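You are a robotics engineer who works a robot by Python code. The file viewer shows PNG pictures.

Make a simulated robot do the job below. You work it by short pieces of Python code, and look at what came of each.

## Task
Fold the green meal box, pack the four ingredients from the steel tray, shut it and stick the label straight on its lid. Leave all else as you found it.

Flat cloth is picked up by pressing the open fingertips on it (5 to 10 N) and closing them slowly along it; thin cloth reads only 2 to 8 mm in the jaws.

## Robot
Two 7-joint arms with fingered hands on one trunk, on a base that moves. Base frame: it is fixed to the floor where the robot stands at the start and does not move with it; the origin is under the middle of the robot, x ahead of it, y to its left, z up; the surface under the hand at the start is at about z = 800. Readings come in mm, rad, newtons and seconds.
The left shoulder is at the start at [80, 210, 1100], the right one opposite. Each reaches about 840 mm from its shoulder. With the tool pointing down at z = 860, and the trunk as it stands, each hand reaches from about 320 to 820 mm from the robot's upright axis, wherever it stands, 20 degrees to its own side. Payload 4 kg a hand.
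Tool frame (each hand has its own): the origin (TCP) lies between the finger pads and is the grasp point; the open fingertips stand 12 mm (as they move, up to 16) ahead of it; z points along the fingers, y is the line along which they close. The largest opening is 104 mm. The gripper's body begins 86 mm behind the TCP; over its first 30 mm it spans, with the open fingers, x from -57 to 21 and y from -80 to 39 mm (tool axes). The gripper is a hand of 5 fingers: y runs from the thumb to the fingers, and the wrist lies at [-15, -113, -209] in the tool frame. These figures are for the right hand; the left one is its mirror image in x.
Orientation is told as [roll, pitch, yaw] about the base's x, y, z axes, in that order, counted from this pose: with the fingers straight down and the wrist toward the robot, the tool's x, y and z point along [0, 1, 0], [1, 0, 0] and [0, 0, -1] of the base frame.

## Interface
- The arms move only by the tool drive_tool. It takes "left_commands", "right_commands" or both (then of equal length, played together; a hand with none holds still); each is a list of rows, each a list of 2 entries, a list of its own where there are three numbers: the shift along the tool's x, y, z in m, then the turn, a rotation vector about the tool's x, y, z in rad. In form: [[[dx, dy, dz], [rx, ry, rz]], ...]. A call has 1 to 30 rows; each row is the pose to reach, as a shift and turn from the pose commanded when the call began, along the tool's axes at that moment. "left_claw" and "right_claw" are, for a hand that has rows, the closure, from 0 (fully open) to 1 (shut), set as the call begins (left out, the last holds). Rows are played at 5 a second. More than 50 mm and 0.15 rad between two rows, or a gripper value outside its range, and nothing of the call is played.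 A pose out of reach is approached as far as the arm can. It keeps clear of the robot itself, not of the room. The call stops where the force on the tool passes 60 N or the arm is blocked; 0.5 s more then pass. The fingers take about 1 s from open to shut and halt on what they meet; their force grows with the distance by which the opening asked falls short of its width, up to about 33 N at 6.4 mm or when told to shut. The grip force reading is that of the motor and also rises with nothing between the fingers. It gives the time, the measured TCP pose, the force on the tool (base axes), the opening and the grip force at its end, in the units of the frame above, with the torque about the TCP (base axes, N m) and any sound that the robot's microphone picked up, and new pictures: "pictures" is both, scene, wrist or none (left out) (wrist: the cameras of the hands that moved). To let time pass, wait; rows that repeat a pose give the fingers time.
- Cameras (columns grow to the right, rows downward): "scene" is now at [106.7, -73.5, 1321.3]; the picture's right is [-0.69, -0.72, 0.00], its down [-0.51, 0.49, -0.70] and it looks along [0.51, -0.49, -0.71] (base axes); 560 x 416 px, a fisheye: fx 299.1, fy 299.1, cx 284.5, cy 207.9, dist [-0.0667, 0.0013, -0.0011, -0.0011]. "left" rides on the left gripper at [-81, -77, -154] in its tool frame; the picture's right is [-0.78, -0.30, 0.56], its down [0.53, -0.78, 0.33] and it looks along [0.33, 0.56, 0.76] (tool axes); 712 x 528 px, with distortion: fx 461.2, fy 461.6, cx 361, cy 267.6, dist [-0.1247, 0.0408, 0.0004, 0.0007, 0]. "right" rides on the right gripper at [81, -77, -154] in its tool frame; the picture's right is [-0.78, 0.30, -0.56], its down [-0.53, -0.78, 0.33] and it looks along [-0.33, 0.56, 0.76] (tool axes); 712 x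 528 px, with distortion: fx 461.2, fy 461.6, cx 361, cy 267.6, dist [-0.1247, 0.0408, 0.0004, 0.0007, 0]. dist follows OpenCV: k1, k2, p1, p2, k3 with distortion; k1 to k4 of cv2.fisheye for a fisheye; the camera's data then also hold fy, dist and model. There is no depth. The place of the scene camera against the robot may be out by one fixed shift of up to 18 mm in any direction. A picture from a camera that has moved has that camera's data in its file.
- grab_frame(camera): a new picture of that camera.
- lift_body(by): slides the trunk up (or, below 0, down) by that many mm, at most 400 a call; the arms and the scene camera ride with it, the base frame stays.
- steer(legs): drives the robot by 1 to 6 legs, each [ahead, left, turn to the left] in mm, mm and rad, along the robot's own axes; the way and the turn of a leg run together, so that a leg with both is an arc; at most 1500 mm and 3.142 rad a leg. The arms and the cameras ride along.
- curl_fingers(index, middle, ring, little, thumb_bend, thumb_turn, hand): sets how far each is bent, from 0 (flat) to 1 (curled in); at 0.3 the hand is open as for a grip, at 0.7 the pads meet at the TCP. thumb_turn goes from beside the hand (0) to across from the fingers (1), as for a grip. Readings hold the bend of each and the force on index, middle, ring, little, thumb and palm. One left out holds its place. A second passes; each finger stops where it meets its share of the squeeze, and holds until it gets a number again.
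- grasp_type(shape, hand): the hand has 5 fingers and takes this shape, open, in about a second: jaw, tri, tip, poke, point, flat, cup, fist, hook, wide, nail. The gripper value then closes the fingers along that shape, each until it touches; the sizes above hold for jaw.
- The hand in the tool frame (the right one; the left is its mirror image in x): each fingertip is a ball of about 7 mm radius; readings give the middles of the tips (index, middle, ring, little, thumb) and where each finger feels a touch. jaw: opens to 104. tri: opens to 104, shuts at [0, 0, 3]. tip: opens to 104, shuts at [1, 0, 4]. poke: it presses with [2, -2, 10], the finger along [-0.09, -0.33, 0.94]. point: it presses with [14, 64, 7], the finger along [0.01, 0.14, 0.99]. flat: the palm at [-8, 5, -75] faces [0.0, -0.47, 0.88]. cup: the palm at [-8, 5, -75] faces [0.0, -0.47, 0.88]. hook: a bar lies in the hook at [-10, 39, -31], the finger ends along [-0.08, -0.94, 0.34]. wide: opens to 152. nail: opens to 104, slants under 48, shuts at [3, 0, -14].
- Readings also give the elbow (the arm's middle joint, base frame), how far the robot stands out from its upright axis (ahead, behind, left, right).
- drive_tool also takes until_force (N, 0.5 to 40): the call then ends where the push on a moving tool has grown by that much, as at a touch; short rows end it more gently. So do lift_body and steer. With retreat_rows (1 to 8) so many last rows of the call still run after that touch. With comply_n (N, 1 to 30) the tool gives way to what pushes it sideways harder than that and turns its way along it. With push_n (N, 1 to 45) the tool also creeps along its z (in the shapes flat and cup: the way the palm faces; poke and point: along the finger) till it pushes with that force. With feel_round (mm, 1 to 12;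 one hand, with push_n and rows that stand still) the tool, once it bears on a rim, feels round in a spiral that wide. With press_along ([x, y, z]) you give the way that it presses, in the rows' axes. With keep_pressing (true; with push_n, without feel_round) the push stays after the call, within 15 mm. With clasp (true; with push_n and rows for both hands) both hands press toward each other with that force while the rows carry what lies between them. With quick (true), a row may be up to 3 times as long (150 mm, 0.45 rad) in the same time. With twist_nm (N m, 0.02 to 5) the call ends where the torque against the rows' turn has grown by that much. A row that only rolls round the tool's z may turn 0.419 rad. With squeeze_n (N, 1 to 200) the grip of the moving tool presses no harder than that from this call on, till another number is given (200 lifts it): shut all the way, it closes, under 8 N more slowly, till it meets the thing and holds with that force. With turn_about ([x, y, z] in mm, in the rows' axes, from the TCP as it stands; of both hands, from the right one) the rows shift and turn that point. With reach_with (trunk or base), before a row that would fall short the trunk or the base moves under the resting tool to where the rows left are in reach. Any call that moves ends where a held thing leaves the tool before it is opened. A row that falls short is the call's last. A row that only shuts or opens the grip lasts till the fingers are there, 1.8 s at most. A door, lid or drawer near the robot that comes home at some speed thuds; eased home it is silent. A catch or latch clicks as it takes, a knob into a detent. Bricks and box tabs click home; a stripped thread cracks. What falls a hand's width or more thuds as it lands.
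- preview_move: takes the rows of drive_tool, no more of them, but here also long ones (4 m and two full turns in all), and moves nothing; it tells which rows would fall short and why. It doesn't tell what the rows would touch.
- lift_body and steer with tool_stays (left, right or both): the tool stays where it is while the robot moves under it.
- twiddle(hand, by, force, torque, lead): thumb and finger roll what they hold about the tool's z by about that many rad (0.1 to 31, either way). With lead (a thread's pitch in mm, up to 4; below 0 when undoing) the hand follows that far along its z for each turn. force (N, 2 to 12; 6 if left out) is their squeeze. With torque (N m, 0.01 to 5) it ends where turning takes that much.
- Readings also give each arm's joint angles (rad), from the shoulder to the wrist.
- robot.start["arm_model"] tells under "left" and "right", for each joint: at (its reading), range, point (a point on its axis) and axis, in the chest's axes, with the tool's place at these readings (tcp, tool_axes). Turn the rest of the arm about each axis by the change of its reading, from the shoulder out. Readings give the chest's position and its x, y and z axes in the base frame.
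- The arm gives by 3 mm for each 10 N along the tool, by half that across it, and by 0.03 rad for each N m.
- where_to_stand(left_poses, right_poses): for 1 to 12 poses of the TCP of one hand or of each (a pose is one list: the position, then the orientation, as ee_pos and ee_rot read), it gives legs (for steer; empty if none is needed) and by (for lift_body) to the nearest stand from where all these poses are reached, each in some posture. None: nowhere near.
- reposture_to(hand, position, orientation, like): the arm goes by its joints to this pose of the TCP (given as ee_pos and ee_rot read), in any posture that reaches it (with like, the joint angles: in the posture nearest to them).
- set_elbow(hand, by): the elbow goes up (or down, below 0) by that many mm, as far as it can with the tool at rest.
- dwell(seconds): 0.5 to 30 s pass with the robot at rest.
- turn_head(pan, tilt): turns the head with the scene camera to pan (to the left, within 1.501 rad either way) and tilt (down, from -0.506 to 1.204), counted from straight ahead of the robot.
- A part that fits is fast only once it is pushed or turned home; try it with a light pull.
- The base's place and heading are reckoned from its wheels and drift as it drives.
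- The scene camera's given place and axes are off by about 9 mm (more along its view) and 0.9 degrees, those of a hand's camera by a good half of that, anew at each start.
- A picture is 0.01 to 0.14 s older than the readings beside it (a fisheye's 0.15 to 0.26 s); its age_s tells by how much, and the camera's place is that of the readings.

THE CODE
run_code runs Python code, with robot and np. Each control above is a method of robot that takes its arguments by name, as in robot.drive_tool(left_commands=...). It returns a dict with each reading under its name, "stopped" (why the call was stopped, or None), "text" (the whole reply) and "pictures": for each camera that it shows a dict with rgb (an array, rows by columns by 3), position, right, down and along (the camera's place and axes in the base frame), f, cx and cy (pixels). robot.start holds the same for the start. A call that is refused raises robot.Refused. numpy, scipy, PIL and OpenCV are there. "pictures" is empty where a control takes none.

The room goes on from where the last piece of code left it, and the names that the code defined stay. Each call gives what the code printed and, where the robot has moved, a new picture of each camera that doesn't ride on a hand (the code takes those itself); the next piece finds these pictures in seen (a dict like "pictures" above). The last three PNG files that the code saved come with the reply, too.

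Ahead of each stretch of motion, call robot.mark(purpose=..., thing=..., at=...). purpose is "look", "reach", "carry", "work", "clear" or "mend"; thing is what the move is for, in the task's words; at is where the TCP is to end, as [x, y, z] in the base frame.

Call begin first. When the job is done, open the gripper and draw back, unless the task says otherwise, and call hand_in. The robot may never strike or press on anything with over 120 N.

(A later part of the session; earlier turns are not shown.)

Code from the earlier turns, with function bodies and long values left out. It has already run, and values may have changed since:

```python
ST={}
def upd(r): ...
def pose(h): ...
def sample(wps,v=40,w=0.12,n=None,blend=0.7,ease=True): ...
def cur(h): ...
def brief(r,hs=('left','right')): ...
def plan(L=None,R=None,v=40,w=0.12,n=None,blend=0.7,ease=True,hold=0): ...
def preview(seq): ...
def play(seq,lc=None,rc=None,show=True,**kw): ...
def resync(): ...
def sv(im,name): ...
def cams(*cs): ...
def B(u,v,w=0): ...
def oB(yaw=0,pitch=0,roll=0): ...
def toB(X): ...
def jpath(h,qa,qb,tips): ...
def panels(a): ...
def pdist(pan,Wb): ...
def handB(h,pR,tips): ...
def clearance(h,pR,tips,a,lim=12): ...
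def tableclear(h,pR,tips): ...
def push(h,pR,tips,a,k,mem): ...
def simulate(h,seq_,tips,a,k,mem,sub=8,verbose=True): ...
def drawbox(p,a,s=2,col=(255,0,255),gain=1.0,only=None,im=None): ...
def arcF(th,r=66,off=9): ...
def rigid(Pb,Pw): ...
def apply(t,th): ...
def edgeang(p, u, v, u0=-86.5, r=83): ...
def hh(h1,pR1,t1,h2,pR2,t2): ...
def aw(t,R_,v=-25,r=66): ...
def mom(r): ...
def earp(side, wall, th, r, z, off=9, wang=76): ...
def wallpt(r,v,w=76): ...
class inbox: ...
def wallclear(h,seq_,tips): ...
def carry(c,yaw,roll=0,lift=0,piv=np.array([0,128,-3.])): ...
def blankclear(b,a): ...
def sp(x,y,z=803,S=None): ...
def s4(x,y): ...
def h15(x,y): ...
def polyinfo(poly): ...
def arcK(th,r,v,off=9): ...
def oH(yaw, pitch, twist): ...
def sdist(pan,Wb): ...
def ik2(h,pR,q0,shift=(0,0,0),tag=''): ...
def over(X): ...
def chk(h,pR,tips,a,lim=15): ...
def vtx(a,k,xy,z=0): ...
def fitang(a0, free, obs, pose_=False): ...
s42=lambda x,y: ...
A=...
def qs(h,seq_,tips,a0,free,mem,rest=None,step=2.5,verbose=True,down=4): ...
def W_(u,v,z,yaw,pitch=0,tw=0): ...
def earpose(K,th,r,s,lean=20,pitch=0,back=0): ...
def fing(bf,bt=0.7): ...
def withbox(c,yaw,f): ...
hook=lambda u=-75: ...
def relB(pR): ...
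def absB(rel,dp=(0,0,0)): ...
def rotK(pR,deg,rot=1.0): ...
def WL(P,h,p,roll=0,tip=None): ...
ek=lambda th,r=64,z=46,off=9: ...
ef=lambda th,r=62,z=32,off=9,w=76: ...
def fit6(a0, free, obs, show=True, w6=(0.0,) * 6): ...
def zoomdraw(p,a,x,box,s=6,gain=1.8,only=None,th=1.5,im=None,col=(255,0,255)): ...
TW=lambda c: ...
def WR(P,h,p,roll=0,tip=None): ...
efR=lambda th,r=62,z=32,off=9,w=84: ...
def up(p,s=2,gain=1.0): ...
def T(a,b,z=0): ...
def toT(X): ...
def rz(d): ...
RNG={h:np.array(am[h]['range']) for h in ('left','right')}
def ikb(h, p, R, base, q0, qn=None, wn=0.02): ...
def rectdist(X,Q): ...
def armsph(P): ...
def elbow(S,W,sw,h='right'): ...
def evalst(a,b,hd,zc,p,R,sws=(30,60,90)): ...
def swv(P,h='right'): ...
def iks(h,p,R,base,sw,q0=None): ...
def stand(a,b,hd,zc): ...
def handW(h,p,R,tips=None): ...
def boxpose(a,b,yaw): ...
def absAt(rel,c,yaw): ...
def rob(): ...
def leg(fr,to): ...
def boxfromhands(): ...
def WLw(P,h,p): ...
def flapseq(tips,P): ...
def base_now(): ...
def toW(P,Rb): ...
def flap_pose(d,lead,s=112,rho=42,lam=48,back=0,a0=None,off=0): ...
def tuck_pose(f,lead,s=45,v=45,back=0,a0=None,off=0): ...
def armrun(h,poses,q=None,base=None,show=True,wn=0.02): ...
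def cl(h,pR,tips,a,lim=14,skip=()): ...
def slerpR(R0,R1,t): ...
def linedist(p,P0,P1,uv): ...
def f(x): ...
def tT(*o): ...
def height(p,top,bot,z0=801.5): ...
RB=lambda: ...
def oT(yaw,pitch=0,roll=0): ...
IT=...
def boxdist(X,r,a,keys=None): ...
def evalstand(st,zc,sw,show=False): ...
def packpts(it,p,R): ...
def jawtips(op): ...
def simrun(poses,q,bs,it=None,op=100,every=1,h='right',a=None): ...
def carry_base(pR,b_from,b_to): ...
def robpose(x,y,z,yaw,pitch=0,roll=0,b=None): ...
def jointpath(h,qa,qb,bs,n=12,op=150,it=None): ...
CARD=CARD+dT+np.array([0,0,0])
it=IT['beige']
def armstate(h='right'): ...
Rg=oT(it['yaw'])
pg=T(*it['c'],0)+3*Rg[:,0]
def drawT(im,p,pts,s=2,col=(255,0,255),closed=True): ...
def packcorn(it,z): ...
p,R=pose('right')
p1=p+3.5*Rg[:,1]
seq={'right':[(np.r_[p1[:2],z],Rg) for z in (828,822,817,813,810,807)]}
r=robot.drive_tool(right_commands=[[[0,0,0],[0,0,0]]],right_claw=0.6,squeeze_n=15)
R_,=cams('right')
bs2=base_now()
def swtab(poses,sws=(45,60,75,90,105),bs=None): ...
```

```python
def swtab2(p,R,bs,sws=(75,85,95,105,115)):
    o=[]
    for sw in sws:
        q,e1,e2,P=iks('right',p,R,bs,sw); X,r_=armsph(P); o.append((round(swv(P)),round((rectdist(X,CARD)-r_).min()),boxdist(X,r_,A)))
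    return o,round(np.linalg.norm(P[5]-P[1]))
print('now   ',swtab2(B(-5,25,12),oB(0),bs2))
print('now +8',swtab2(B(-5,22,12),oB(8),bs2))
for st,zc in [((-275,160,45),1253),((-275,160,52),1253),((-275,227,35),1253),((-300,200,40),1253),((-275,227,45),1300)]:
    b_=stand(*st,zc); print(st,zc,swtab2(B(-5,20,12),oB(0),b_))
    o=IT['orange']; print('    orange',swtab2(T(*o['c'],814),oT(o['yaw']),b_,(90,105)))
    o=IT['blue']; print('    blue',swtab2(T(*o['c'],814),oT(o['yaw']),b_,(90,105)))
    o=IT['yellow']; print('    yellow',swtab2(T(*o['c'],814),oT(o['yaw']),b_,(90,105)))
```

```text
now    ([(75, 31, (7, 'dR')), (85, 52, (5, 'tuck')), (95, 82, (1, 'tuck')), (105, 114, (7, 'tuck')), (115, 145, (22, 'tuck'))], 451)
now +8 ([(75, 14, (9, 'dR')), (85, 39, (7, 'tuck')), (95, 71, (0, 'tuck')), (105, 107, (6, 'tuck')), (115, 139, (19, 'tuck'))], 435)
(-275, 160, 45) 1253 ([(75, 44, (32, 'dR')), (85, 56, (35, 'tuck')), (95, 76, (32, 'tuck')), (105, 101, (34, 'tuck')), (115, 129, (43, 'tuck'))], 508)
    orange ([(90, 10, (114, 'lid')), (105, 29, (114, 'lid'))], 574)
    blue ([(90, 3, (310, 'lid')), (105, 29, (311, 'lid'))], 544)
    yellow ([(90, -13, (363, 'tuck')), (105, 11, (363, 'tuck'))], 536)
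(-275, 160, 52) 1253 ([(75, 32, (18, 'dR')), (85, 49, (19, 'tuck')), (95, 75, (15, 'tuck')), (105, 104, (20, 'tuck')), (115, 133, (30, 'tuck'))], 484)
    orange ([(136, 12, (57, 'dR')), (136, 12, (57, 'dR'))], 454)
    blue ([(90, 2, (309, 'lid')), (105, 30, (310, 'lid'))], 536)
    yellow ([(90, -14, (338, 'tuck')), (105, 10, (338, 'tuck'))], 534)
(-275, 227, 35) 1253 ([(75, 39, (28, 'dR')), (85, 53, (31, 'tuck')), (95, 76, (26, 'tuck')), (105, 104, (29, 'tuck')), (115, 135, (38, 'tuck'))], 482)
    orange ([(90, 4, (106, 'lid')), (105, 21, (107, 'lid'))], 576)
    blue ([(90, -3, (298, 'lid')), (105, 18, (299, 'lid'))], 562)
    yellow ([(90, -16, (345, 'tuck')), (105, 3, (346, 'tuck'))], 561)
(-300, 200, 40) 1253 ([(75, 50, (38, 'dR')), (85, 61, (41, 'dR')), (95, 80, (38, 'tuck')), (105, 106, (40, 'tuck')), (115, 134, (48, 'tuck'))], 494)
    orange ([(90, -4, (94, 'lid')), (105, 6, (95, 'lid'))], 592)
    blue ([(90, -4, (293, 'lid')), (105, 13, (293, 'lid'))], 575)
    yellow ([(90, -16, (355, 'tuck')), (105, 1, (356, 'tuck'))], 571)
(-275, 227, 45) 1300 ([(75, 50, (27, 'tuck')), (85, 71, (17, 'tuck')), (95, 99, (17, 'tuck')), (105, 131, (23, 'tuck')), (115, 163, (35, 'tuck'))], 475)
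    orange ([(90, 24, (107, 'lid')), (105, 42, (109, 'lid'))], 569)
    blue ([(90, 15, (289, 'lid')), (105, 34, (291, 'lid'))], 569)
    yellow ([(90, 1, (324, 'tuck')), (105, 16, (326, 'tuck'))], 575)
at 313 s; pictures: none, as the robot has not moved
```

```python
def geo(st,zc,p,R,sw):
    c=T(st[0],st[1],zc); S=c+rz(st[2]-13.6)@np.array([78,-208,0]); W=p+R@np.array([-15,-114,-209]); L=np.linalg.norm(W-S)
    E=elbow(S,W,sw)
    if E is None or L>590: return -99,-99,round(L)
    P=np.zeros((7,3)); P[1]=S;P[3]=E;P[5]=W; X,r_=armsph(P)
    return round((rectdist(X,CARD)-r_).min()),boxdist(X,r_,A,['lid','tuck','dR'])[0],round(L)
tgs={n:(T(*IT[n]['c'],814),oT(IT[n]['yaw'])) for n in ('orange','blue','yellow')}; tgs['box']=(B(-5,15,25),oB(0))
rows=[]
for a_ in (-274,-255):
 for b_ in (227,190,150):
  for hd in (45,55):
    for zc in (1253,1300,1330,1360):
        o={n:geo((a_,b_,hd),zc,*v,100) for n,v in tgs.items()}
        rows.append((min(min(x[0],x[1]) for x in o.values()),a_,b_,hd,zc,o))
rows.sort(key=lambda x:-x[0])
for x in rows[:14]: print(x)
print([x for x in rows if x[1:4]==(-274,227,45)])
```

```text
(35, -255, 150, 55, 1360, {'orange': (52, 108, 590), 'blue': (55, 302, 571), 'yellow': (35, 368, 570), 'box': (142, 45, 528)})
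(31, -255, 190, 55, 1360, {'orange': (58, 111, 576), 'blue': (51, 292, 574), 'yellow': (33, 336, 581), 'box': (147, 31, 497)})
(27, -255, 150, 55, 1330, {'orange': (55, 117, 573), 'blue': (48, 307, 553), 'yellow': (27, 360, 553), 'box': (127, 33, 510)})
(25, -255, 190, 45, 1330, {'orange': (47, 110, 581), 'blue': (44, 303, 564), 'yellow': (25, 359, 564), 'box': (127, 36, 508)})
(24, -274, 150, 55, 1330, {'orange': (42, 106, 587), 'blue': (43, 301, 569), 'yellow': (24, 363, 568), 'box': (127, 40, 511)})
(22, -274, 190, 55, 1330, {'orange': (47, 109, 573), 'blue': (39, 291, 572), 'yellow': (22, 330, 579), 'box': (131, 26, 480)})
(22, -255, 227, 45, 1330, {'orange': (51, 112, 568), 'blue': (41, 294, 567), 'yellow': (22, 331, 575), 'box': (132, 24, 478)})
(20, -274, 227, 45, 1330, {'orange': (39, 102, 583), 'blue': (36, 282, 583), 'yellow': (20, 325, 590), 'box': (130, 31, 481)})
(20, -255, 190, 55, 1330, {'orange': (58, 118, 559), 'blue': (44, 300, 556), 'yellow': (24, 330, 564), 'box': (135, 20, 478)})
(20, -255, 150, 45, 1300, {'orange': (38, 114, 583), 'blue': (40, 312, 548), 'yellow': (20, 379, 539), 'box': (110, 43, 525)})
(18, -255, 150, 55, 1300, {'orange': (54, 121, 557), 'blue': (40, 311, 537), 'yellow': (18, 346, 537), 'box': (113, 22, 493)})
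(16, -255, 190, 45, 1300, {'orange': (46, 117, 566), 'blue': (36, 307, 548), 'yellow': (16, 349, 548), 'box': (113, 26, 491)})
(15, -274, 150, 55, 1300, {'orange': (41, 114, 572), 'blue': (35, 306, 554), 'yellow': (15, 354, 552), 'box': (112, 29, 495)})
(13, -274, 190, 45, 1300, {'orange': (33, 107, 581), 'blue': (30, 301, 565), 'yellow': (13, 354, 564), 'box': (112, 33, 494)})
[(20, -274, 227, 45, 1330, {'orange': (39, 102, 583), 'blue': (36, 282, 583), 'yellow': (20, 325, 590), 'box': (130, 31, 481)}), (11, -274, 227, 45, 1300, {'orange': (37, 109, 568), 'blue': (28, 292, 568), 'yellow': (11, 326, 575), 'box': (116, 21, 463)}), (-3, -274, 227, 45, 1253, {'orange': (30, 116, 547), 'blue': (13, 300, 547), 'yellow': (-3, 313, 553), 'box': (96, 7, 438)}), (-99, -274, 227, 45, 1360, {'orange': (-99, -99, 600), 'blue': (-99, -99, 599), 'yellow': (-99, -99, 606), 'box': (145, 42, 500)})]
at 313 s; pictures: none, as the robot has not moved
```

```python
bs3=(bs2[0],bs2[1],bs2[2],bs2[3]+70)
def simsw(poses,bs,sw,it=None,op=100,q=None,every=1):
    for i,(p,R) in enumerate(poses):
        q,e1,e2,P=iks('right',p,R,bs,sw,q0=q); X,r=armsph(P); Xh,rh=handW('right',p,R,jawtips(op))
        s=f"{i} T{toT(p).round(0)} q{q.round(2)} e{e1:.0f} L{np.linalg.norm(P[5]-P[1]):.0f} sw{swv(P):.0f} arm {(rectdist(X,CARD)-r).min():.0f} {boxdist(X,r,A)} hand {(rectdist(Xh,CARD)-rh).min():.0f} {boxdist(Xh,rh,A)}"
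        if it: Xp,rp=packpts(it,p,R); s+=f" pack {rectdist(Xp,CARD).min():.0f} {boxdist(Xp,rp,A)}"
        if i%every==0 or i==len(poses)-1: print(s)
p,R=pose('right'); st_=(p+[0,0,70],R)
path=[st_,(T(375,315,1030),oT(72)),(T(300,285,1112),oT(35)),(T(185,275,1125),oT(-5)),(T(60,330,1095),oT(-18)),(T(22,410,1040),oT(-12)),(B(-42,-5,150),oB(0)),(B(-2,12,105),oB(0)),(B(-2,14,45),oB(0))]
smp=sample(path,v=45,w=0.145); print(len(smp))
simsw(smp,bs3,97,it,op=92,q=np.array(ST['right_joint angles']))
```

```text
26
0 T[393. 339. 901.] q[ 0.95  1.23 -1.82  0.65  2.28 -1.07 -1.61] e0 L555 sw97 arm 97 (207, 'lid') hand 112 (149, 'lid') pack 214 (109, 'lid')
1 T[388. 333. 934.] q[ 1.08  1.3  -1.84  0.9   2.21 -0.95 -1.36] e0 L523 sw97 arm 115 (216, 'lid') hand 99 (140, 'lid') pack 189 (106, 'lid')
2 T[384. 327. 968.] q[ 1.19  1.37 -1.84  1.1   2.12 -0.86 -1.1 ] e0 L491 sw97 arm 132 (221, 'lid') hand 98 (138, 'lid') pack 166 (104, 'lid')
3 T[ 379.  320. 1001.] q[ 1.27  1.44 -1.82  1.26  2.   -0.79 -0.83] e0 L461 sw97 arm 149 (228, 'lid') hand 110 (145, 'lid') pack 146 (101, 'lid')
4 T[ 371.  314. 1030.] q[ 1.34  1.5  -1.79  1.41  1.85 -0.75 -0.53] e0 L431 sw97 arm 165 (236, 'lid') hand 127 (150, 'lid') pack 131 (93, 'dR')
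5 T[ 356.  308. 1050.] q[ 1.4   1.54 -1.77  1.56  1.67 -0.73 -0.21] e0 L397 sw97 arm 174 (239, 'lid') hand 128 (147, 'lid') pack 120 (80, 'lid')
6 T[ 340.  301. 1069.] q[ 1.46  1.58 -1.75  1.71  1.48 -0.75  0.12] e0 L364 sw97 arm 181 (237, 'tuck') hand 110 (139, 'lid') pack 115 (68, 'lid')
7 T[ 323.  294. 1087.] q[ 1.5   1.61 -1.71  1.84  1.33 -0.82  0.42] e0 L332 sw97 arm 189 (238, 'tuck') hand 95 (131, 'lid') pack 106 (60, 'lid')
8 T[ 306.  288. 1104.] q[ 1.53  1.65 -1.67  1.95  1.21 -0.91  0.69] e0 L303 sw97 arm 200 (241, 'tuck') hand 85 (126, 'lid') pack 94 (61, 'lid')
9 T[ 285.  284. 1113.] q[ 1.53  1.67 -1.64  2.06  1.11 -1.04  0.95] e0 L275 sw97 arm 208 (237, 'tuck') hand 75 (121, 'lid') pack 78 (61, 'lid')
10 T[ 262.  282. 1116.] q[ 1.5   1.68 -1.62  2.16  1.03 -1.18  1.21] e0 L248 sw97 arm 214 (231, 'tuck') hand 70 (116, 'lid') pack 57 (52, 'tuck')
11 T[ 238.  280. 1119.] q[ 1.44  1.69 -1.61  2.24  1.   -1.35  1.45] e0 L225 sw97 arm 223 (227, 'tuck') hand 74 (108, 'tuck') pack 43 (43, 'tuck')
12 T[ 215.  278. 1122.] q[ 1.36  1.69 -1.59  2.31  1.01 -1.53  1.68] e0 L207 sw97 arm 232 (226, 'tuck') hand 86 (103, 'tuck') pack 44 (39, 'tuck')
13 T[ 190.  277. 1123.] q[ 1.24  1.7  -1.58  2.35  1.06 -1.71  1.93] e0 L195 sw97 arm 236 (228, 'tuck') hand 79 (101, 'tuck') pack 46 (35, 'tuck')
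14 T[ 156.  288. 1118.] q[ 1.03  1.69 -1.6   2.37  1.13 -1.87  2.21] e0 L187 sw97 arm 232 (227, 'tuck') hand 65 (94, 'tuck') pack 40 (24, 'tuck')
15 T[ 116.  305. 1108.] q[ 0.77  1.68 -1.65  2.36  1.24 -1.98  2.53] e0 L191 sw98 arm 229 (227, 'tuck') hand 75 (73, 'tuck') pack 58 (12, 'tuck')
16 T[  77.  324. 1098.] q[ 0.52  1.71 -1.72  2.31  1.39 -1.98  2.83] e0 L206 sw101 arm 239 (221, 'tuck') hand 104 (67, 'tuck') pack 95 (13, 'tuck')
17 T[  51.  351. 1081.] q[ 0.33  1.66 -1.78  2.21  1.4  -1.98  2.94] e0 L233 sw100 arm 232 (202, 'tuck') hand 133 (59, 'dR') pack 120 (39, 'tuck')
18 T[  34.  384. 1058.] q[ 0.21  1.58 -1.82  2.09  1.31 -1.98  2.91] e0 L266 sw98 arm 218 (176, 'tuck') hand 161 (49, 'dR') pack 140 (57, 'dR')
19 T[  29.  417. 1032.] q[ 0.14  1.51 -1.87  1.97  1.21 -1.94  2.84] e0 L299 sw97 arm 208 (154, 'tuck') hand 182 (50, 'dR') pack 159 (63, 'dR')
20 T[  43.  446. 1004.] q[ 0.13  1.46 -1.91  1.84  1.1  -1.86  2.72] e0 L332 sw97 arm 196 (132, 'tuck') hand 198 (47, 'dR') pack 173 (51, 'dR')
21 T[ 60. 476. 975.] q[ 0.12  1.4  -1.94  1.7   1.   -1.78  2.6 ] e0 L366 sw97 arm 184 (109, 'tuck') hand 220 (54, 'dR') pack 195 (38, 'dR')
22 T[ 81. 498. 944.] q[ 0.12  1.34 -1.97  1.56  0.92 -1.69  2.49] e0 L397 sw97 arm 168 (84, 'tuck') hand 239 (49, 'F') pack 215 (48, 'dR')
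23 T[105. 508. 911.] q[ 0.13  1.27 -2.    1.44  0.85 -1.6   2.43] e0 L424 sw97 arm 148 (58, 'tuck') hand 247 (27, 'F') pack 229 (33, 'F')
24 T[114. 511. 870.] q[ 0.11  1.19 -2.03  1.32  0.79 -1.51  2.41] e0 L449 sw97 arm 131 (35, 'tuck') hand 249 (17, 'F') pack 236 (32, 'iL')
25 T[114. 512. 848.] q[ 0.09  1.15 -2.05  1.26  0.77 -1.47  2.41] e0 L462 sw97 arm 123 (29, 'tuck') hand 251 (13, 'F') pack 238 (31, 'iL')
at 313 s; pictures: none, as the robot has not moved
```

```python
print(toT(B(*vtx(A,'tuck',(77,-93)))),toT(B(*vtx(A,'lid',(168.5,-117)))),toT(B(*vtx(A,'dR',(136,-73)))))
robot.mark(purpose='carry',thing='flatbread pack',at=B(-2,14,11).round(0).tolist())
r=robot.lift_body(by=70); upd(r); resync(); brief(r,('right',)); armstate(); print(ST['right_fingertips'])
bs3=base_now()
path=[(T(378,325,1030),oT(72)),(T(305,315,1125),oT(35)),(T(190,335,1148),oT(-5)),(T(55,385,1130),oT(-14)),(T(28,445,1030),oT(-10)),(B(-40,5,150),oB(0)),(B(-2,14,108),oB(0)),(B(-2,14,48),oB(0))]
sq=plan(R=path,v=45,w=0.145); print(len(sq['right']))
simsw(sq['right'],bs3,97,it,op=92,q=np.array(ST['right_joint angles']),every=2)
preview(sq)
R_,=cams('right'); sv(up(R_),'a.png')
```

```text
[ 155.91  399.92 1099.52] [ 213.42  369.77 1051.69] [ 137.27  370.58 1027.49]
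t 314.6 stopped None
  right p [915.6 239.2 882.8] rpy° [-0.1  0.1 94.2] F [0.5, -0.5, -1.5] T [0.02, -0.01, -0.01] open 93.9 ff [9.7, 5.2, 1.5, 0.0, 15.8, 0.0] elb [678.4, 40.5, 1226.9]
  | right_touch: [[5.9, 45.0, 4.5], [-10.7, 44.7, 4.1], [-28.3, 44.0, 0.6], -, [1.4, -54.1, 0.4]]
q [ 0.87  1.22 -1.88  0.52  2.38 -1.11 -1.73] swivel 102.1 elbow [ 213.   93. 1227.] card 95 box (200, 'lid') chest z 1322.8
[[5.7, 49.3, 4.2], [-11.0, 49.9, 3.7], [-27.9, 50.0, -0.3], [-43.0, 43.2, -13.2], [-0.1, -59.1, 0.5]]
26
0 T[395. 340. 900.] q[ 0.94  1.23 -1.82  0.65  2.27 -1.06 -1.6 ] e0 L556 sw97 arm 97 (206, 'lid') hand 114 (148, 'lid') pack 217 (111, 'lid')
2 T[386. 332. 967.] q[ 1.16  1.37 -1.83  1.08  2.11 -0.85 -1.09] e0 L494 sw97 arm 132 (218, 'lid') hand 102 (134, 'lid') pack 171 (106, 'lid')
4 T[ 374.  325. 1030.] q[ 1.3   1.5  -1.79  1.39  1.85 -0.75 -0.51] e0 L435 sw97 arm 167 (232, 'lid') hand 133 (149, 'tuck') pack 141 (93, 'dR')
6 T[ 344.  320. 1074.] q[ 1.39  1.59 -1.73  1.68  1.47 -0.77  0.16] e0 L371 sw97 arm 188 (232, 'tuck') hand 124 (129, 'lid') pack 133 (61, 'lid')
8 T[ 312.  316. 1115.] q[ 1.42  1.67 -1.64  1.9   1.22 -0.96  0.74] e0 L316 sw97 arm 214 (235, 'tuck') hand 111 (112, 'lid') pack 119 (57, 'tuck')
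10 T[ 268.  321. 1132.] q[ 1.34  1.71 -1.58  2.08  1.08 -1.26  1.26] e0 L270 sw97 arm 231 (225, 'tuck') hand 111 (92, 'tuck') pack 84 (42, 'tuck')
12 T[ 222.  329. 1142.] q[ 1.13  1.73 -1.53  2.17  1.09 -1.62  1.72] e0 L246 sw97 arm 241 (223, 'tuck') hand 136 (67, 'tuck') pack 80 (31, 'tuck')
14 T[ 163.  345. 1144.] q[ 0.84  1.73 -1.51  2.19  1.22 -1.92  2.18] e0 L240 sw97 arm 240 (232, 'tuck') hand 127 (67, 'tuck') pack 91 (34, 'tuck')
16 T[  82.  375. 1133.] q[ 0.49  1.74 -1.59  2.16  1.39 -1.98  2.61] e8 L247 sw100 arm 244 (230, 'tuck') hand 156 (36, 'tuck') pack 132 (25, 'tuck')
18 T[  41.  415. 1080.] q[ 0.19  1.64 -1.76  2.    1.34 -1.98  2.79] e0 L290 sw100 arm 233 (190, 'tuck') hand 188 (48, 'tuck') pack 166 (59, 'tuck')
20 T[  41.  461. 1010.] q[ 0.09  1.47 -1.88  1.79  1.12 -1.87  2.68] e0 L344 sw97 arm 201 (135, 'tuck') hand 214 (58, 'dR') pack 189 (55, 'dR')
22 T[ 81. 505. 948.] q[ 0.1   1.35 -1.95  1.54  0.93 -1.69  2.48] e0 L403 sw97 arm 171 (86, 'tuck') hand 246 (52, 'F') pack 222 (51, 'F')
24 T[114. 512. 873.] q[ 0.11  1.2  -2.03  1.32  0.8  -1.52  2.41] e0 L449 sw97 arm 132 (36, 'tuck') hand 250 (17, 'F') pack 236 (31, 'iL')
25 T[114. 512. 851.] q[ 0.09  1.16 -2.04  1.26  0.78 -1.48  2.41] e0 L461 sw97 arm 124 (29, 'tuck') hand 250 (14, 'F') pack 237 (31, 'iL')
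every row is in reach
right fingertips at the last pose, as now bent (base frame): [[726.0, 459.0, 847.0], [722.0, 443.0, 847.0], [716.0, 427.0, 851.0], [704.0, 415.0, 864.0], [622.0, 490.0, 850.0]]
at 315 s; pictures: scene, a.png
```

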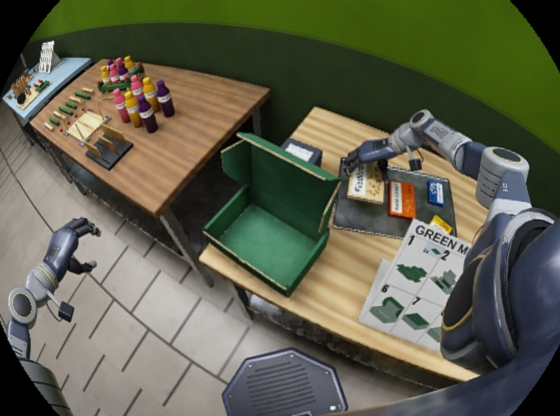

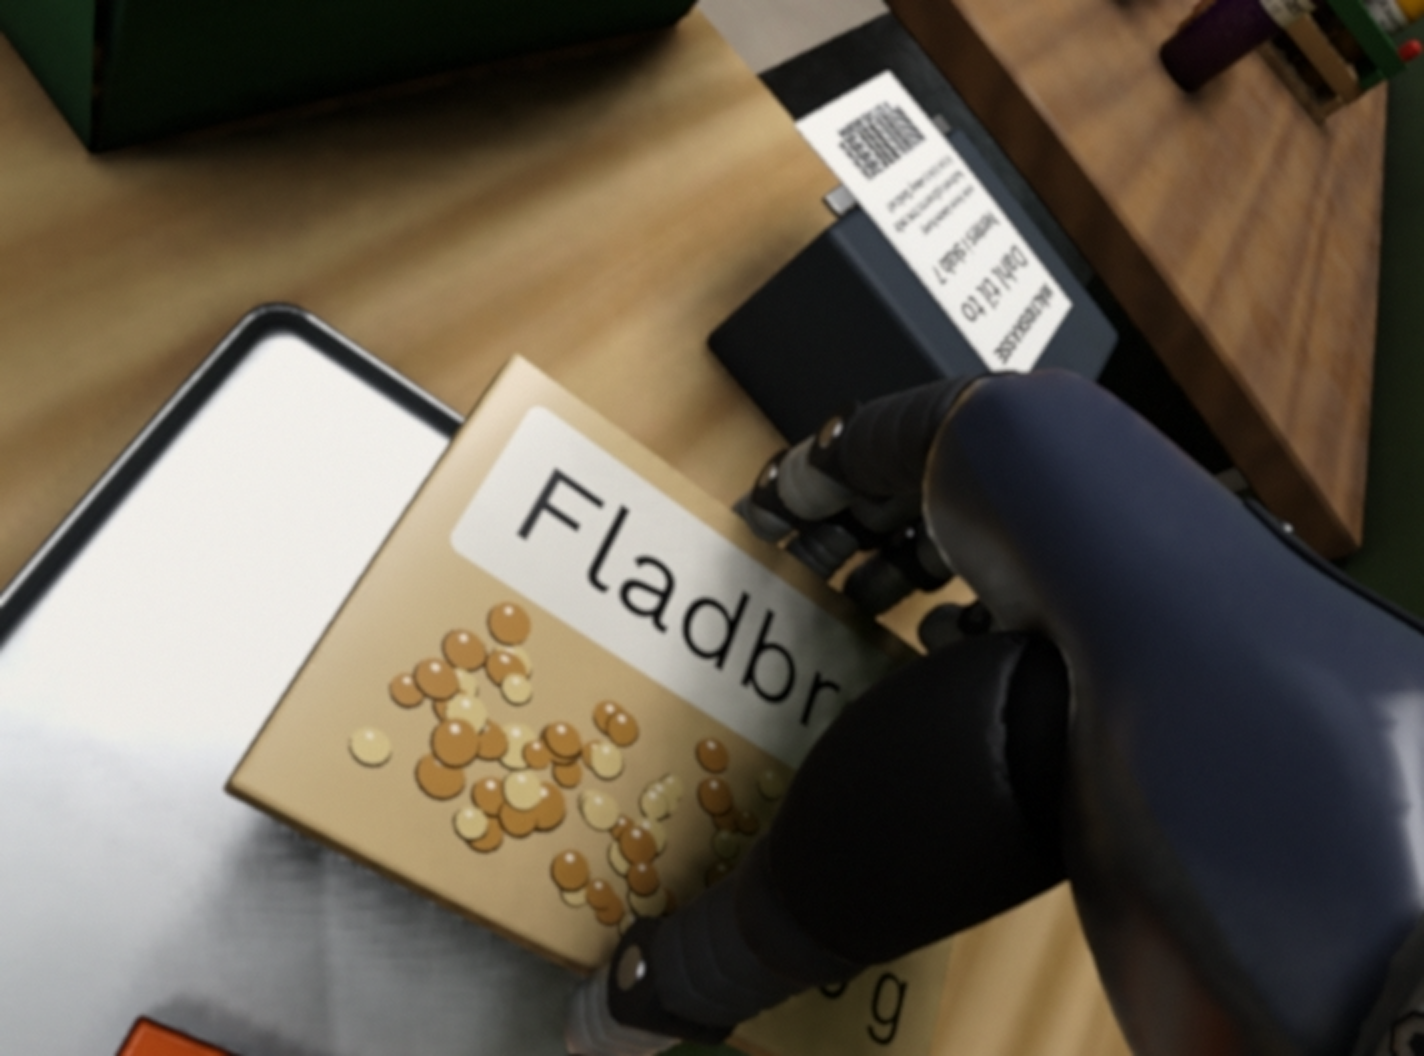

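```python
path[-2:]=[(B(3,14,108),oB(0)),(B(3,14,42),oB(0))]
sq=plan(R=path,v=45,w=0.145)
r=play(sq); armstate(); print(toB(pose('right')[0]).round(1))
S_,R_=cams('scene','right')
sv(drawbox(S_,A,2),'a.png'); sv(drawbox(R_,A,2,gain=1.3),'b.png')
```

```text
t 321.4 stopped None
  right p [683.5 469.1 844.9] rpy° [ -0.1  -0.3 -19.4] F [-0.5, 0.2, -1.6] T [0.0, -0.01, 0.0] open 90.7 ff [9.7, 4.9, 1.0, 0.0, 14.4, 0.0] elb [675.0, 271.7, 1232.8]
  | right_touch: [[6.3, 45.1, 3.5], [-11.3, 44.9, 3.8], [-27.0, 43.5, 0.4], -, [0.4, -55.0, 0.8]]
  | right joints allow a turn about the tool's z of: [1.396, -6.283]
q [ 0.05  1.22 -2.15  1.26  0.87 -1.41  2.47] swivel 105.4 elbow [ 155.  317. 1233.] card 151 box (36, 'tuck') chest z 1323.3
[ 1.5 13.5 41.9]
at 321 s; pictures: scene, a.png, b.png
```

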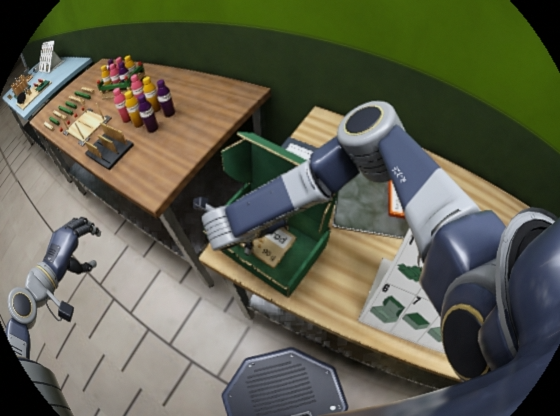

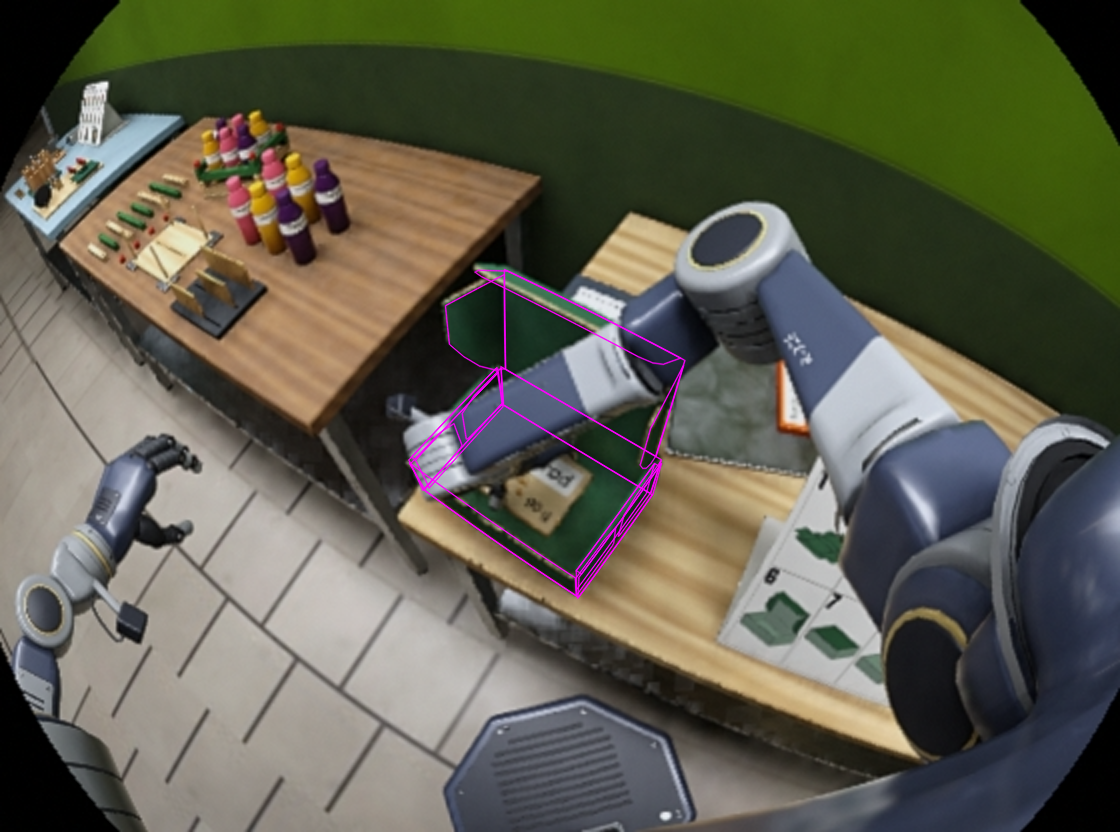

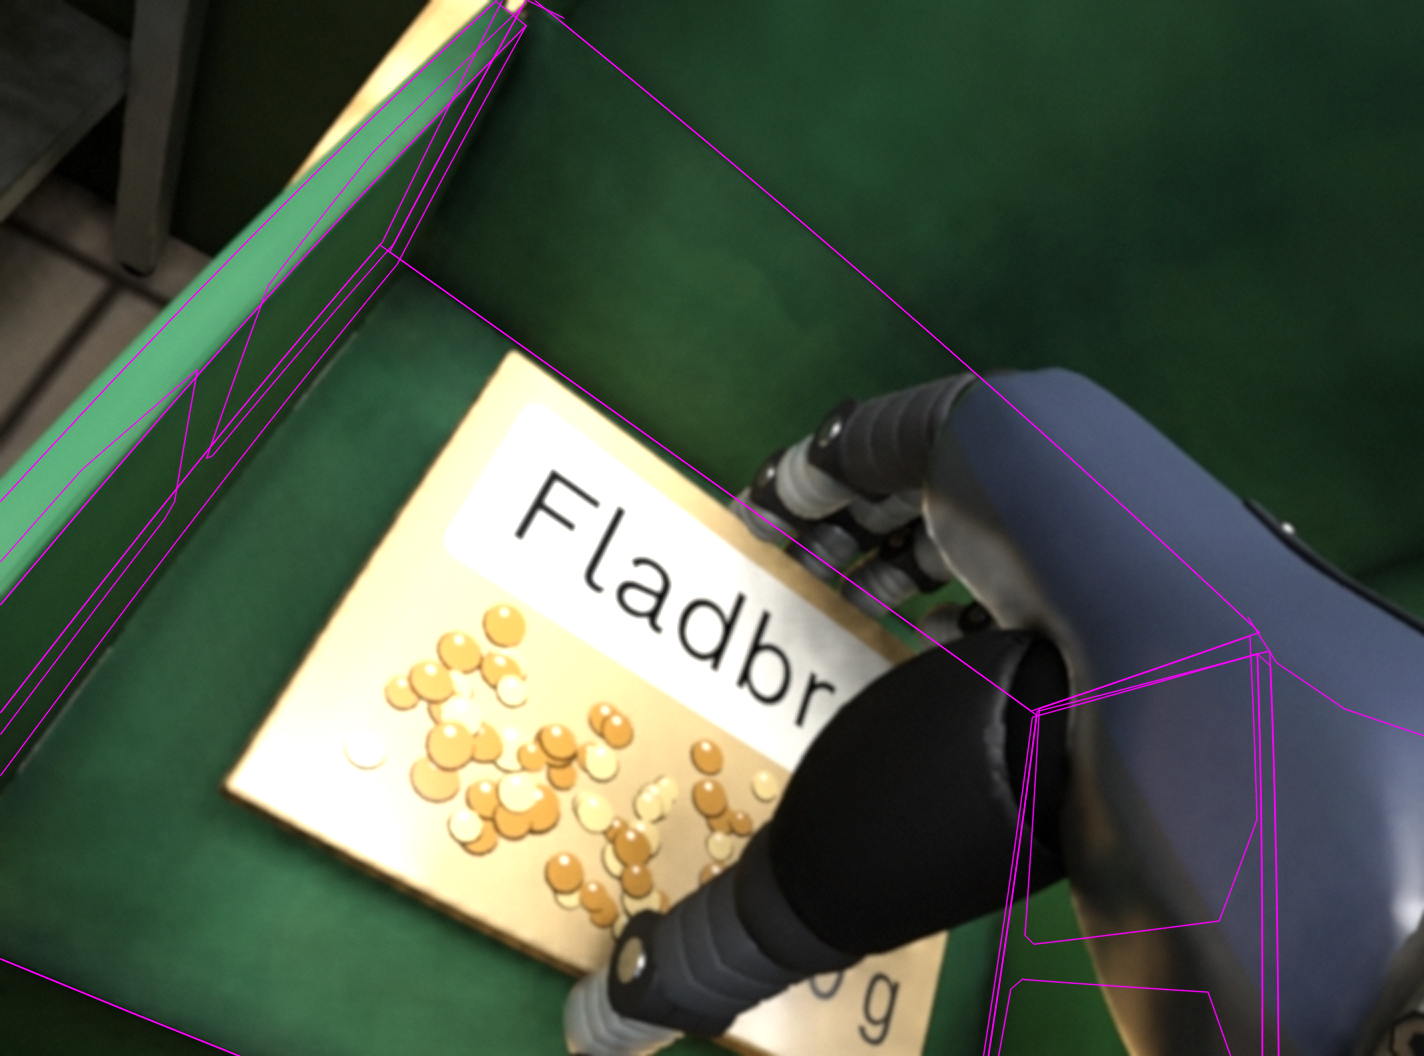

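```python
p,R=cur('right')
seq={'right':[(np.r_[p[:2],z],R) for z in (833,824,818,814,811,808)]}
r=play(seq,until_force=3); resync(); print(toB(pose('right')[0]).round(1))
if r['stopped']:
    robot.mark(purpose='clear',thing='flatbread pack',at=(p+[0,0,100]).round(0).tolist())
    r=robot.drive_tool(right_commands=[[[0,0,-0.001],[0,0,0]]],right_claw=0.24); upd(r); resync(); brief(r,('right',))
armstate()
R_,=cams('right'); sv(drawbox(R_,A,2,gain=1.1),'b.png')
# plan the way to the lentils
it=IT['orange']; it['L']=133; it['W']=87; print(it)
bs3=base_now()
path=[(B(0,12,105),oB(0)),(B(-45,0,160),oB(0)),(T(30,430,1030),oT(-14)),(T(60,345,1090),oT(-28)),(T(190,295,1105),oT(-48)),(T(340,255,1060),oT(-66)),(T(*it['c'],930),oT(it['yaw']))]
sq=plan(R=path,v=45,w=0.145); print(len(sq['right']))
simsw(sq['right'],bs3,100,None,op=112,q=np.array(ST['right_joint angles']),every=2)
preview(sq)
```

```text
! right off by [-1.8 -1.   8.4]
t 323.5 stopped stopped in row 5 (right hand): the force on the tool changed by as much as was asked; the commanded pose now lies on the row's line, as far along as the tool got
  right p [683.3 468.1 816.4] rpy° [ -0.1  -0.1 -19.4] F [0.2, 0.4, 1.6] T [0.03, 0.11, -0.03] open 89.9 ff [8.9, 4.4, 0.8, 0.1, 13.6, 0.1] elb [665.1, 272.3, 1210.2]
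  | right_touch: [[5.3, 44.3, 4.3], [-10.9, 44.2, 4.0], [-27.6, 44.1, -0.1], -, [-0.1, -55.9, 0.9]]
  | right joints allow a turn about the tool's z of: [1.571, -3.665]
  | stopped in row 5 (right hand): the force on the tool changed by as much as was asked; the commanded pose now lies on the row's line, as far along as the tool got
[ 1.7 12.5 13.4]
t 324.2 stopped None
  right p [681.1 468.6 817.4] rpy° [ -0.1  -0.3 -19.4] F [-0.1, -0.4, 0.2] T [-0.02, -0.04, -0.01] open 97.6 ff [0.0, 0.0, 0.0, 0.0, 0.0, 0.0] elb [665.1, 272.3, 1210.2]
  | right joints allow a turn about the tool's z of: [1.571, -3.84]
q [ 0.03  1.15 -2.16  1.17  0.83 -1.37  2.47] swivel 104.5 elbow [ 146.  315. 1210.] card 136 box (27, 'tuck') chest z 1323.3
{'c': (439.5, 214.5), 'yaw': -71.6, 'L': 133, 'W': 87, 'H': 17}
20
0 T[115. 510. 840.] q[ 0.08  1.16 -2.09  1.24  0.8  -1.44  2.44] e0 L465 sw100 arm 129 (28, 'tuck') hand 249 (10, 'F')
2 T[101. 507. 924.] q[ 0.12  1.33 -2.02  1.48  0.91 -1.6   2.45] e0 L417 sw100 arm 166 (71, 'tuck') hand 248 (30, 'F')
4 T[ 55. 477. 987.] q[ 0.09  1.46 -1.95  1.71  1.09 -1.78  2.64] e0 L364 sw100 arm 202 (123, 'tuck') hand 219 (51, 'dR')
6 T[  37.  413. 1042.] q[ 0.15  1.57 -1.87  1.95  1.31 -1.92  2.9 ] e0 L302 sw100 arm 222 (165, 'tuck') hand 171 (38, 'dR')
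8 T[  67.  348. 1087.] q[ 0.4   1.69 -1.76  2.13  1.49 -1.98  2.97] e3 L255 sw101 arm 235 (201, 'tuck') hand 115 (62, 'tuck')
10 T[ 145.  312. 1100.] q[ 0.71  1.73 -1.73  2.09  1.45 -1.98  2.85] e0 L265 sw102 arm 234 (187, 'tuck') hand 53 (61, 'tuck')
12 T[ 227.  285. 1094.] q[ 0.92  1.67 -1.73  1.91  1.32 -1.97  2.65] e0 L314 sw100 arm 212 (157, 'tuck') hand 51 (36, 'tuck')
14 T[ 310.  263. 1069.] q[ 0.98  1.61 -1.78  1.62  1.22 -1.89  2.49] e0 L385 sw100 arm 192 (154, 'tuck') hand 97 (76, 'lid')
16 T[ 374.  241. 1016.] q[ 0.96  1.5  -1.84  1.33  1.12 -1.76  2.37] e0 L447 sw100 arm 161 (154, 'tuck') hand 127 (142, 'lid')
18 T[426. 220. 947.] q[ 0.9   1.36 -1.88  0.99  1.03 -1.59  2.25] e0 L509 sw100 arm 126 (149, 'lid') hand 169 (145, 'lid')
19 T[440. 215. 930.] q[ 0.86  1.32 -1.88  0.88  1.02 -1.54  2.21] e0 L526 sw100 arm 118 (152, 'lid') hand 180 (152, 'lid')
every row is in reach
right fingertips at the last pose, as now bent (base frame): [[940.0, 45.0, 925.0], [923.0, 43.0, 924.0], [907.0, 42.0, 928.0], [891.0, 49.0, 944.0], [923.0, 171.0, 930.0]]
at 324 s; pictures: scene, b.png
```

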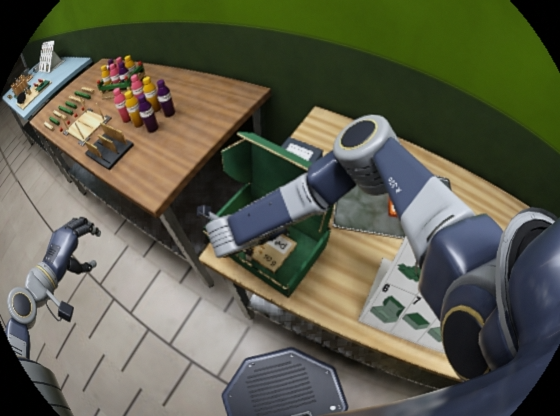

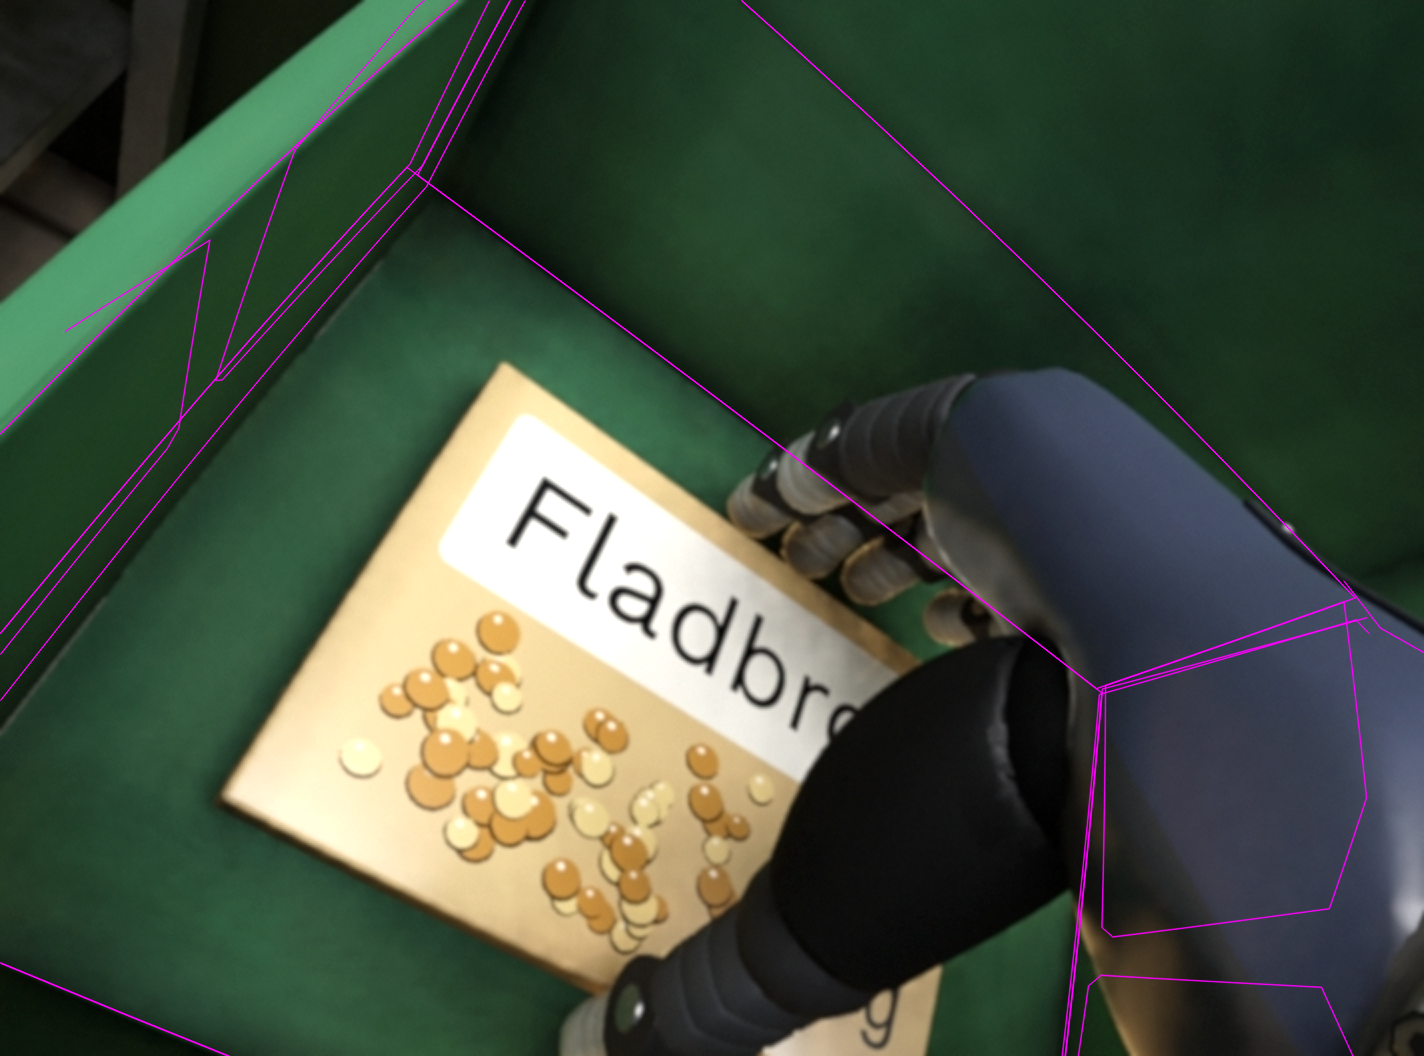

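```python
robot.mark(purpose='reach',thing='lentil pack',at=T(*it['c'],814).round(0).tolist())
r=play(sq,rc=0.27); armstate()
S_,R_=cams('scene','right')
sv(drawbox(S_,A,2),'a.png'); im=up(R_); drawT(im,R_,packcorn(it,822)); sv(im,'b.png')
```

```text
t 329.5 stopped None
  right p [928.3 103.8 927.9] rpy° [ -0.2   0.5 -85.1] F [0.2, 0.4, -0.7] T [-0.02, -0.02, 0.03] open 108.3 ff [0.0, 0.0, 0.0, 0.0, 0.0, 0.0] elb [695.3, 42.6, 1272.7]
  | right joints allow a turn about the tool's z of: [0.698, -1.745]
q [ 0.85  1.38 -2.01  0.89  1.15 -1.48  2.25] swivel 108.2 elbow [ 229.   99. 1273.] card 130 box (154, 'lid') chest z 1323.3
at 330 s; pictures: scene, a.png, b.png
```

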